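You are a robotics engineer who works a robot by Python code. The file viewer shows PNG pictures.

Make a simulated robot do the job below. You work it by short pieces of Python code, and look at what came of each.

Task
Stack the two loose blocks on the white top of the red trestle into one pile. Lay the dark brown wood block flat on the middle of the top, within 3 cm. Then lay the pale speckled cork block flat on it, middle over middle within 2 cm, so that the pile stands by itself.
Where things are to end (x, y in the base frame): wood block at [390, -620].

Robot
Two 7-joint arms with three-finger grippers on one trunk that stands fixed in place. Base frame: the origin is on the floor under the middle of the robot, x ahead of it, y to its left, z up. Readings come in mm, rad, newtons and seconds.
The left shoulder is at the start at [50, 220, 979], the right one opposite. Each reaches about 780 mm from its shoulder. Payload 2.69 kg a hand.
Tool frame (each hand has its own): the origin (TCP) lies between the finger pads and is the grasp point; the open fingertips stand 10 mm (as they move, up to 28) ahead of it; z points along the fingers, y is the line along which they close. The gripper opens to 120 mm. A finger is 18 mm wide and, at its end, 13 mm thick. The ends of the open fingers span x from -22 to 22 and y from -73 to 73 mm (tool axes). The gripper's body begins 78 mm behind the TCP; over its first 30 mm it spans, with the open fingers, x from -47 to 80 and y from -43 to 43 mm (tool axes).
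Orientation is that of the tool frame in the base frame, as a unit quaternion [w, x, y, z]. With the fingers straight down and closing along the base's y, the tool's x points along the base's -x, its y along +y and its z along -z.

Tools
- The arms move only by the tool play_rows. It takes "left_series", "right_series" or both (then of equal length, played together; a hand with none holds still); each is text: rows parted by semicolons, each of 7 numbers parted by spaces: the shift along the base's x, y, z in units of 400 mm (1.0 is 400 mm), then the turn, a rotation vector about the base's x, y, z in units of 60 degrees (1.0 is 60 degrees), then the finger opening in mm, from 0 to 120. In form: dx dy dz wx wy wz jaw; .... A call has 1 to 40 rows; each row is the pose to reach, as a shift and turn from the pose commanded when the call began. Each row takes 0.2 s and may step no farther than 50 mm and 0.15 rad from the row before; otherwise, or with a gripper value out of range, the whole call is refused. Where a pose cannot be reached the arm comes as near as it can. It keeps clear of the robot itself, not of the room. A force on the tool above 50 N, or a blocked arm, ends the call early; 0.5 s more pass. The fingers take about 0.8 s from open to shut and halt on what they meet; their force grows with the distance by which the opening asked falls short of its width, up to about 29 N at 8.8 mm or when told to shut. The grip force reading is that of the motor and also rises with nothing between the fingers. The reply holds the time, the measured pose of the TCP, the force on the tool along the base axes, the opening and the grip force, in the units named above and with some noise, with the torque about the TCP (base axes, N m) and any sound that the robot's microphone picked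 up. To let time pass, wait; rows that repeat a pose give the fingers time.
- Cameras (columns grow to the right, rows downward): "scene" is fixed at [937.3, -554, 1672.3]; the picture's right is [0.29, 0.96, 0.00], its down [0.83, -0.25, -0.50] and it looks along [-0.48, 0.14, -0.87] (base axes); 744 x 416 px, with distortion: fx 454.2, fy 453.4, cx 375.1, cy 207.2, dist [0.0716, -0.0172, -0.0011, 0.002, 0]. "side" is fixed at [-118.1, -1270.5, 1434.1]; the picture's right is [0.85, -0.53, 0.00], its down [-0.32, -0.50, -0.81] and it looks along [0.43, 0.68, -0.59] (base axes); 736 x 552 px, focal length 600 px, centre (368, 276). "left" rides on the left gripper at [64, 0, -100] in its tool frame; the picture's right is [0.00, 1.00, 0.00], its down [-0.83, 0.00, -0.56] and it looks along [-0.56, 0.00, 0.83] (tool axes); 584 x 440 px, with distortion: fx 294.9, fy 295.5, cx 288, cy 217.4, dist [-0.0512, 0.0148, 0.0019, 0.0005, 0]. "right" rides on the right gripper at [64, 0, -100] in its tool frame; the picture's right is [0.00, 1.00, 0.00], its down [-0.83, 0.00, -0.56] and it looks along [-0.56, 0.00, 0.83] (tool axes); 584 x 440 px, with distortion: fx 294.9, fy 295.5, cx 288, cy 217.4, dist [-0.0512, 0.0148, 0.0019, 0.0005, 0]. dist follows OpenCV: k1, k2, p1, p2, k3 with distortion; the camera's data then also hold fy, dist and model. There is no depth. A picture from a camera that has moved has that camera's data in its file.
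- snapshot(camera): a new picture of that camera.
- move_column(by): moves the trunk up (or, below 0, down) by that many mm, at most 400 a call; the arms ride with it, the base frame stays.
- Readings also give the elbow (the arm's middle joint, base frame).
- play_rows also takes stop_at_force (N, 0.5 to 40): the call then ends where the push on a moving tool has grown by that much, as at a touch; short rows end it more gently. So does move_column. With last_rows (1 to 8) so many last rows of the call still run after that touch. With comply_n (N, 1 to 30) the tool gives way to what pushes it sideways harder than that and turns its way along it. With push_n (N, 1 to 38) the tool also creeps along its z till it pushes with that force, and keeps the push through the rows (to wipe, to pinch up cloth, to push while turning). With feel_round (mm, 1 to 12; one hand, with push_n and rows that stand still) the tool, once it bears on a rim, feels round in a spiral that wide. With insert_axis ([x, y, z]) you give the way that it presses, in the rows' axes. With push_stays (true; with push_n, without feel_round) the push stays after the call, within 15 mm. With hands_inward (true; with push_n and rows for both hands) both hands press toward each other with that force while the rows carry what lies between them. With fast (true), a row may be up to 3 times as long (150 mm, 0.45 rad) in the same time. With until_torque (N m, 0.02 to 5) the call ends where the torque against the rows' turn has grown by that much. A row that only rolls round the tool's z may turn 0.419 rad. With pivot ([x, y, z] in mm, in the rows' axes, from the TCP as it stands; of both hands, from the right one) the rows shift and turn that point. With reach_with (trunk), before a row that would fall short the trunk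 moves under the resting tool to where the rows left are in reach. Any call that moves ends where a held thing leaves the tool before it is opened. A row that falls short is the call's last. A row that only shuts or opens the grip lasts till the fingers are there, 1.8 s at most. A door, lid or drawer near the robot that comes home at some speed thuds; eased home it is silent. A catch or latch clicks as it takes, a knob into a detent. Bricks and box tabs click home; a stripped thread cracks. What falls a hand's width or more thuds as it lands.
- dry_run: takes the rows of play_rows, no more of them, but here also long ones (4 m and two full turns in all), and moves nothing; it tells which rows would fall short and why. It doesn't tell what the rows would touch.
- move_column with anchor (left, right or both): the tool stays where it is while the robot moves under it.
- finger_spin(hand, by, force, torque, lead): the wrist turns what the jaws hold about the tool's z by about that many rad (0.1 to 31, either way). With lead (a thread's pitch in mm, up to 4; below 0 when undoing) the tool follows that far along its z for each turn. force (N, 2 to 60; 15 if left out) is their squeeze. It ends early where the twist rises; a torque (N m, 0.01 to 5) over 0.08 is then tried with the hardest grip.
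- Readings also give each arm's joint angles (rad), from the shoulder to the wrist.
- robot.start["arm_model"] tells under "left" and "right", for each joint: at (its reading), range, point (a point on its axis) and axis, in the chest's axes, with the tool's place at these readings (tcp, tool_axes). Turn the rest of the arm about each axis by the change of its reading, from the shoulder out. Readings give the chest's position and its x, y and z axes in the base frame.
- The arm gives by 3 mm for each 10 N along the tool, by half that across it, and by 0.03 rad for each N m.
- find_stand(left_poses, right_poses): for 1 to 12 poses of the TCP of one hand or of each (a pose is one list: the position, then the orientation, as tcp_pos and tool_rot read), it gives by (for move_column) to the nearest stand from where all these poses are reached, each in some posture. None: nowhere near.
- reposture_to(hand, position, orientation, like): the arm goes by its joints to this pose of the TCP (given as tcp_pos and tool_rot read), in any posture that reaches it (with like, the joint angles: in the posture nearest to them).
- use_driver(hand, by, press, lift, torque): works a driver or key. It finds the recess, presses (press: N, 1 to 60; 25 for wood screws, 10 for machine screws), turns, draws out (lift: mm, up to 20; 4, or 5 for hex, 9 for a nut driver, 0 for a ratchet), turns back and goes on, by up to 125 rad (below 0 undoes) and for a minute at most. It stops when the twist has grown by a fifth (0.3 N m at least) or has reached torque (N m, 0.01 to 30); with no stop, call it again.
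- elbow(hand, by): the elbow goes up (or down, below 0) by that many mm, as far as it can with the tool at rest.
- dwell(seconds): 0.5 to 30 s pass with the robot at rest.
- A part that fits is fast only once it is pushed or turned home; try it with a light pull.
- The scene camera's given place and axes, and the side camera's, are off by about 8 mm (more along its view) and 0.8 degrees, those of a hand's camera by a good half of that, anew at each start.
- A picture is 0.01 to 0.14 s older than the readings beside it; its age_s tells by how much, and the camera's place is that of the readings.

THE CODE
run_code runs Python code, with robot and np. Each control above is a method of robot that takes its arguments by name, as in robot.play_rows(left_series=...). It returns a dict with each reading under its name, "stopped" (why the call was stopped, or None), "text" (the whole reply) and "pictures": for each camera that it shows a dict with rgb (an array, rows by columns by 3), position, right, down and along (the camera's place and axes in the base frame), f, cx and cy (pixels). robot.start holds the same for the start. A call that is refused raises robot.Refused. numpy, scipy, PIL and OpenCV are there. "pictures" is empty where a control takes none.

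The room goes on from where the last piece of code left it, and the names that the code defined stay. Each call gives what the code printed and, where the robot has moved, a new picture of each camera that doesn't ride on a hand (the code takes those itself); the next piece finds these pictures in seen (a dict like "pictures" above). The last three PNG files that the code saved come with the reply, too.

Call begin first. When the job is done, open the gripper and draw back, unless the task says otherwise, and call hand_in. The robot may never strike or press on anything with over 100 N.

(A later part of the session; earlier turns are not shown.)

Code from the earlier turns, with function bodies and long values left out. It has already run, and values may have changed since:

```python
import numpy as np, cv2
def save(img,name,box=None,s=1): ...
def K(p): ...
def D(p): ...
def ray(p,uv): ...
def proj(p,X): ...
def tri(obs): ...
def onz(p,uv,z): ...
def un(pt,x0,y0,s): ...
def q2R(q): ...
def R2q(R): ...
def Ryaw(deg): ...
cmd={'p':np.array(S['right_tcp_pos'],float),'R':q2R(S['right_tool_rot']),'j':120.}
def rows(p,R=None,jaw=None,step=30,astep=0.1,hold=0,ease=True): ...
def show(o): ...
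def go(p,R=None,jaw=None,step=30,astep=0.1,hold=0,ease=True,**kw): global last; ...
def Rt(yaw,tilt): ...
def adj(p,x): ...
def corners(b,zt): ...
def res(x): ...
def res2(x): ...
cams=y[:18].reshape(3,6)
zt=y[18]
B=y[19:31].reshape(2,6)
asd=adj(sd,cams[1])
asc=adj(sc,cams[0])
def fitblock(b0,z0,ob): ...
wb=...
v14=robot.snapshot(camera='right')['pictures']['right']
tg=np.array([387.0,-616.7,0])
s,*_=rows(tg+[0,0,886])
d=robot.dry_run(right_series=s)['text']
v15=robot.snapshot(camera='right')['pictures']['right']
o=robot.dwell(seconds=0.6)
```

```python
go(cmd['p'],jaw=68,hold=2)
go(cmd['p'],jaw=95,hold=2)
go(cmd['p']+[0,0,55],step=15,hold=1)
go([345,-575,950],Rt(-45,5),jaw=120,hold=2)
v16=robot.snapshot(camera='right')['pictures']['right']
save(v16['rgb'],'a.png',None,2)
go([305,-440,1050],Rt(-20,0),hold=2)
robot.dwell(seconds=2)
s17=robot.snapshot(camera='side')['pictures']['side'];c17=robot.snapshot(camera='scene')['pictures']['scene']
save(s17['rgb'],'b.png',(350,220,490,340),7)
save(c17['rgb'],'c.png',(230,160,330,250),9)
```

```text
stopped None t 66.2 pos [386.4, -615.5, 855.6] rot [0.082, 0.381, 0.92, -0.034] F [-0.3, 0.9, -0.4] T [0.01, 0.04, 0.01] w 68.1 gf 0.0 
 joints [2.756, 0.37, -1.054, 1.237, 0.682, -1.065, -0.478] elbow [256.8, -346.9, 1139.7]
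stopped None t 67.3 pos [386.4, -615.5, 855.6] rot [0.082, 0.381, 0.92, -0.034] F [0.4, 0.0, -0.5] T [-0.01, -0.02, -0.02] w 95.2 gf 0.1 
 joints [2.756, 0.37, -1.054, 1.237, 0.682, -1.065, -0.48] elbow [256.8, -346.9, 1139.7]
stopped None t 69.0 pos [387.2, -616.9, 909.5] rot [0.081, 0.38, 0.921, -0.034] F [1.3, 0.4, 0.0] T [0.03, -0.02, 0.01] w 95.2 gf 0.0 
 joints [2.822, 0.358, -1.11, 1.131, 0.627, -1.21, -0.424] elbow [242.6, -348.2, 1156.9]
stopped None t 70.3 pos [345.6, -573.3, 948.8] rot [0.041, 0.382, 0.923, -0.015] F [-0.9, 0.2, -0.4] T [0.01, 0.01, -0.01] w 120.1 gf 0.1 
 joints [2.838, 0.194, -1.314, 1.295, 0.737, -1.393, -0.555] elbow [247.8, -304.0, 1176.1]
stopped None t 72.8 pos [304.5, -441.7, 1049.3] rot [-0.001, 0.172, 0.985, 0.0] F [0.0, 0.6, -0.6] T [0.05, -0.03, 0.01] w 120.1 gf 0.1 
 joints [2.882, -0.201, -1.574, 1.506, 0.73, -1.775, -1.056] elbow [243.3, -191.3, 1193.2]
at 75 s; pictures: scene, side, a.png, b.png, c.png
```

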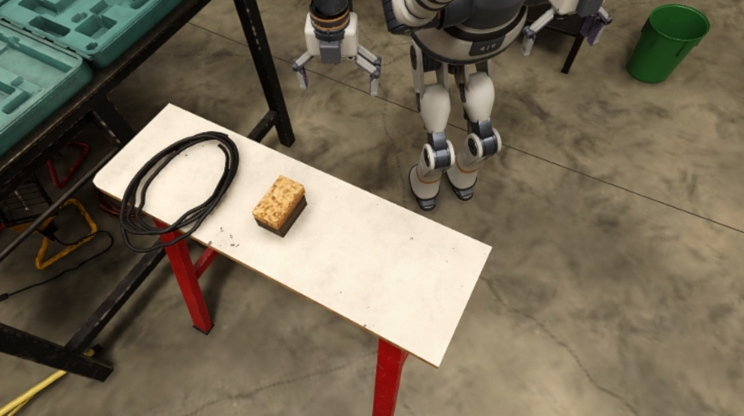

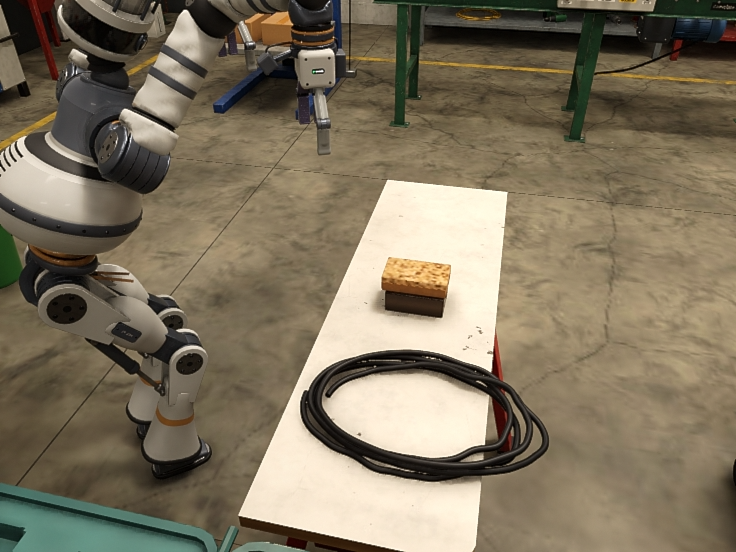

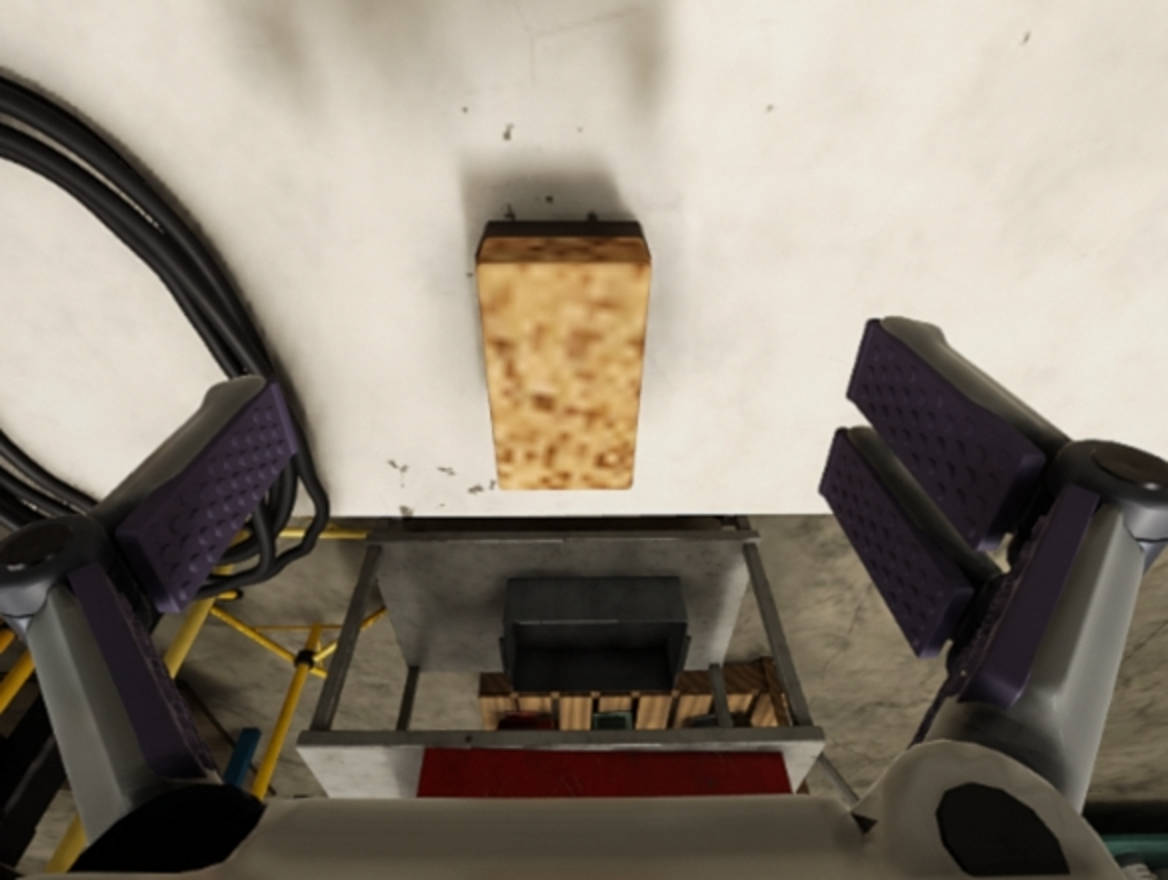

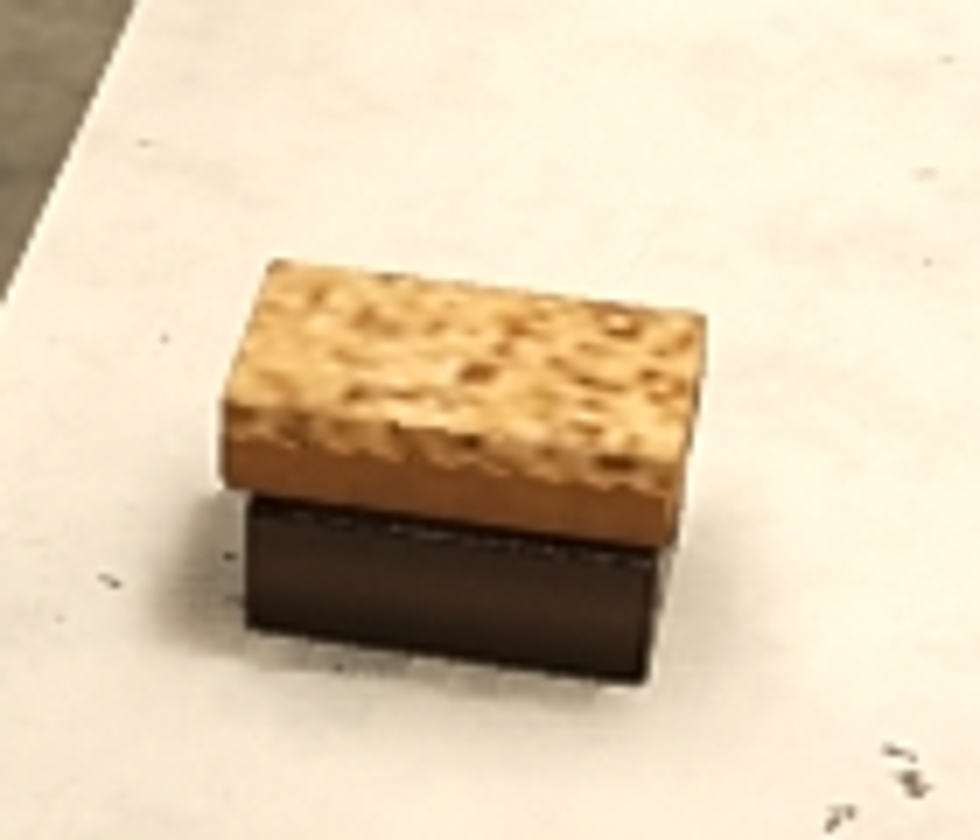

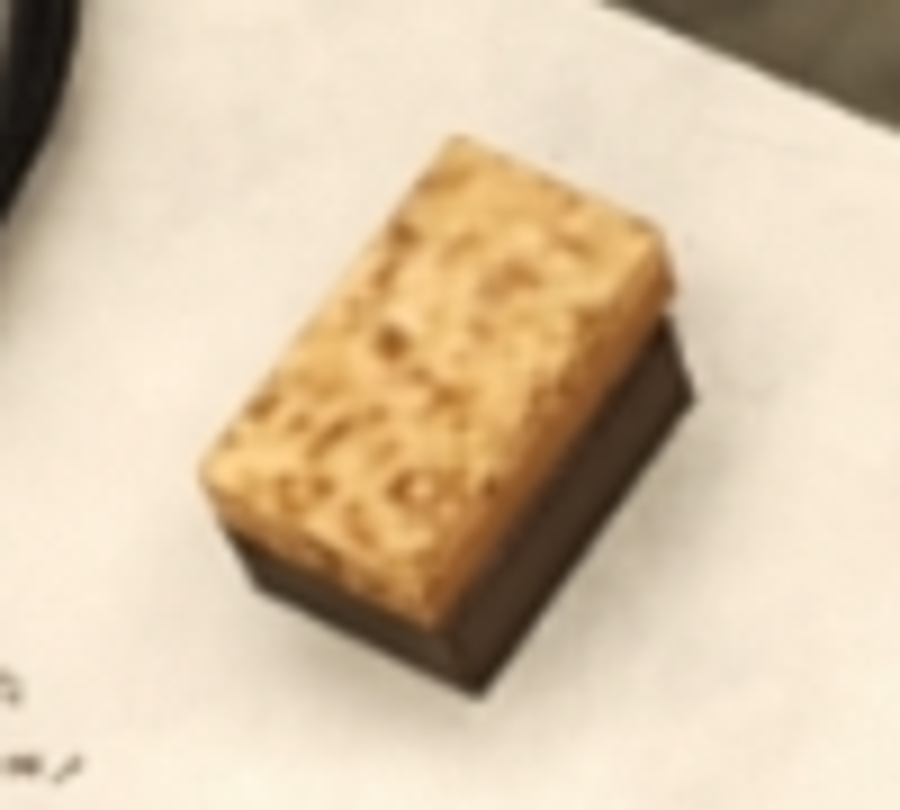

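```python
a16=adj(v16,cams[2])
w=fitblock(wb,zt+1,[(a16,4,un((487,222),0,0,2)),(a16,5,un((639,222),0,0,2)),(asd,4,un((246,627),350,220,7)),(asd,7,un((646,684),350,220,7)),(asc,5,un((694,402),230,160,9)),(asc,6,un((480,699),230,160,9)),(asc,7,un((256,587),230,160,9))])
c=fitblock(np.r_[wb[:3],B[1,3:]],zt+1+39,[(a16,i,un(uv,0,0,2)) for i,uv in ((0,(476,263)),(1,(651,262)),(2,(632,489)),(3,(500,490)))]+[(asd,i,un(uv,350,220,7)) for i,uv in ((1,(272,260)),(2,(707,314)),(4,(223,486)),(7,(670,548)))]+[(asc,i,un(uv,230,160,9)) for i,uv in ((0,(455,133)),(1,(660,228)),(3,(198,475)))])
print('wood off goal',np.linalg.norm(w[:2]-[390,-620]).round(1),'cork off wood',np.linalg.norm(c[:2]-w[:2]).round(1))
```

```text
fit [ 389.2 -620.5  -45.1] max px 1.1
fit [ 388.4 -618.5  -44.8] max px 1.5
wood off goal 1.0 cork off wood 2.1
at 75 s; pictures: none, as the robot has not moved
```

Request:
hand_in()

```text
Handed in.
```

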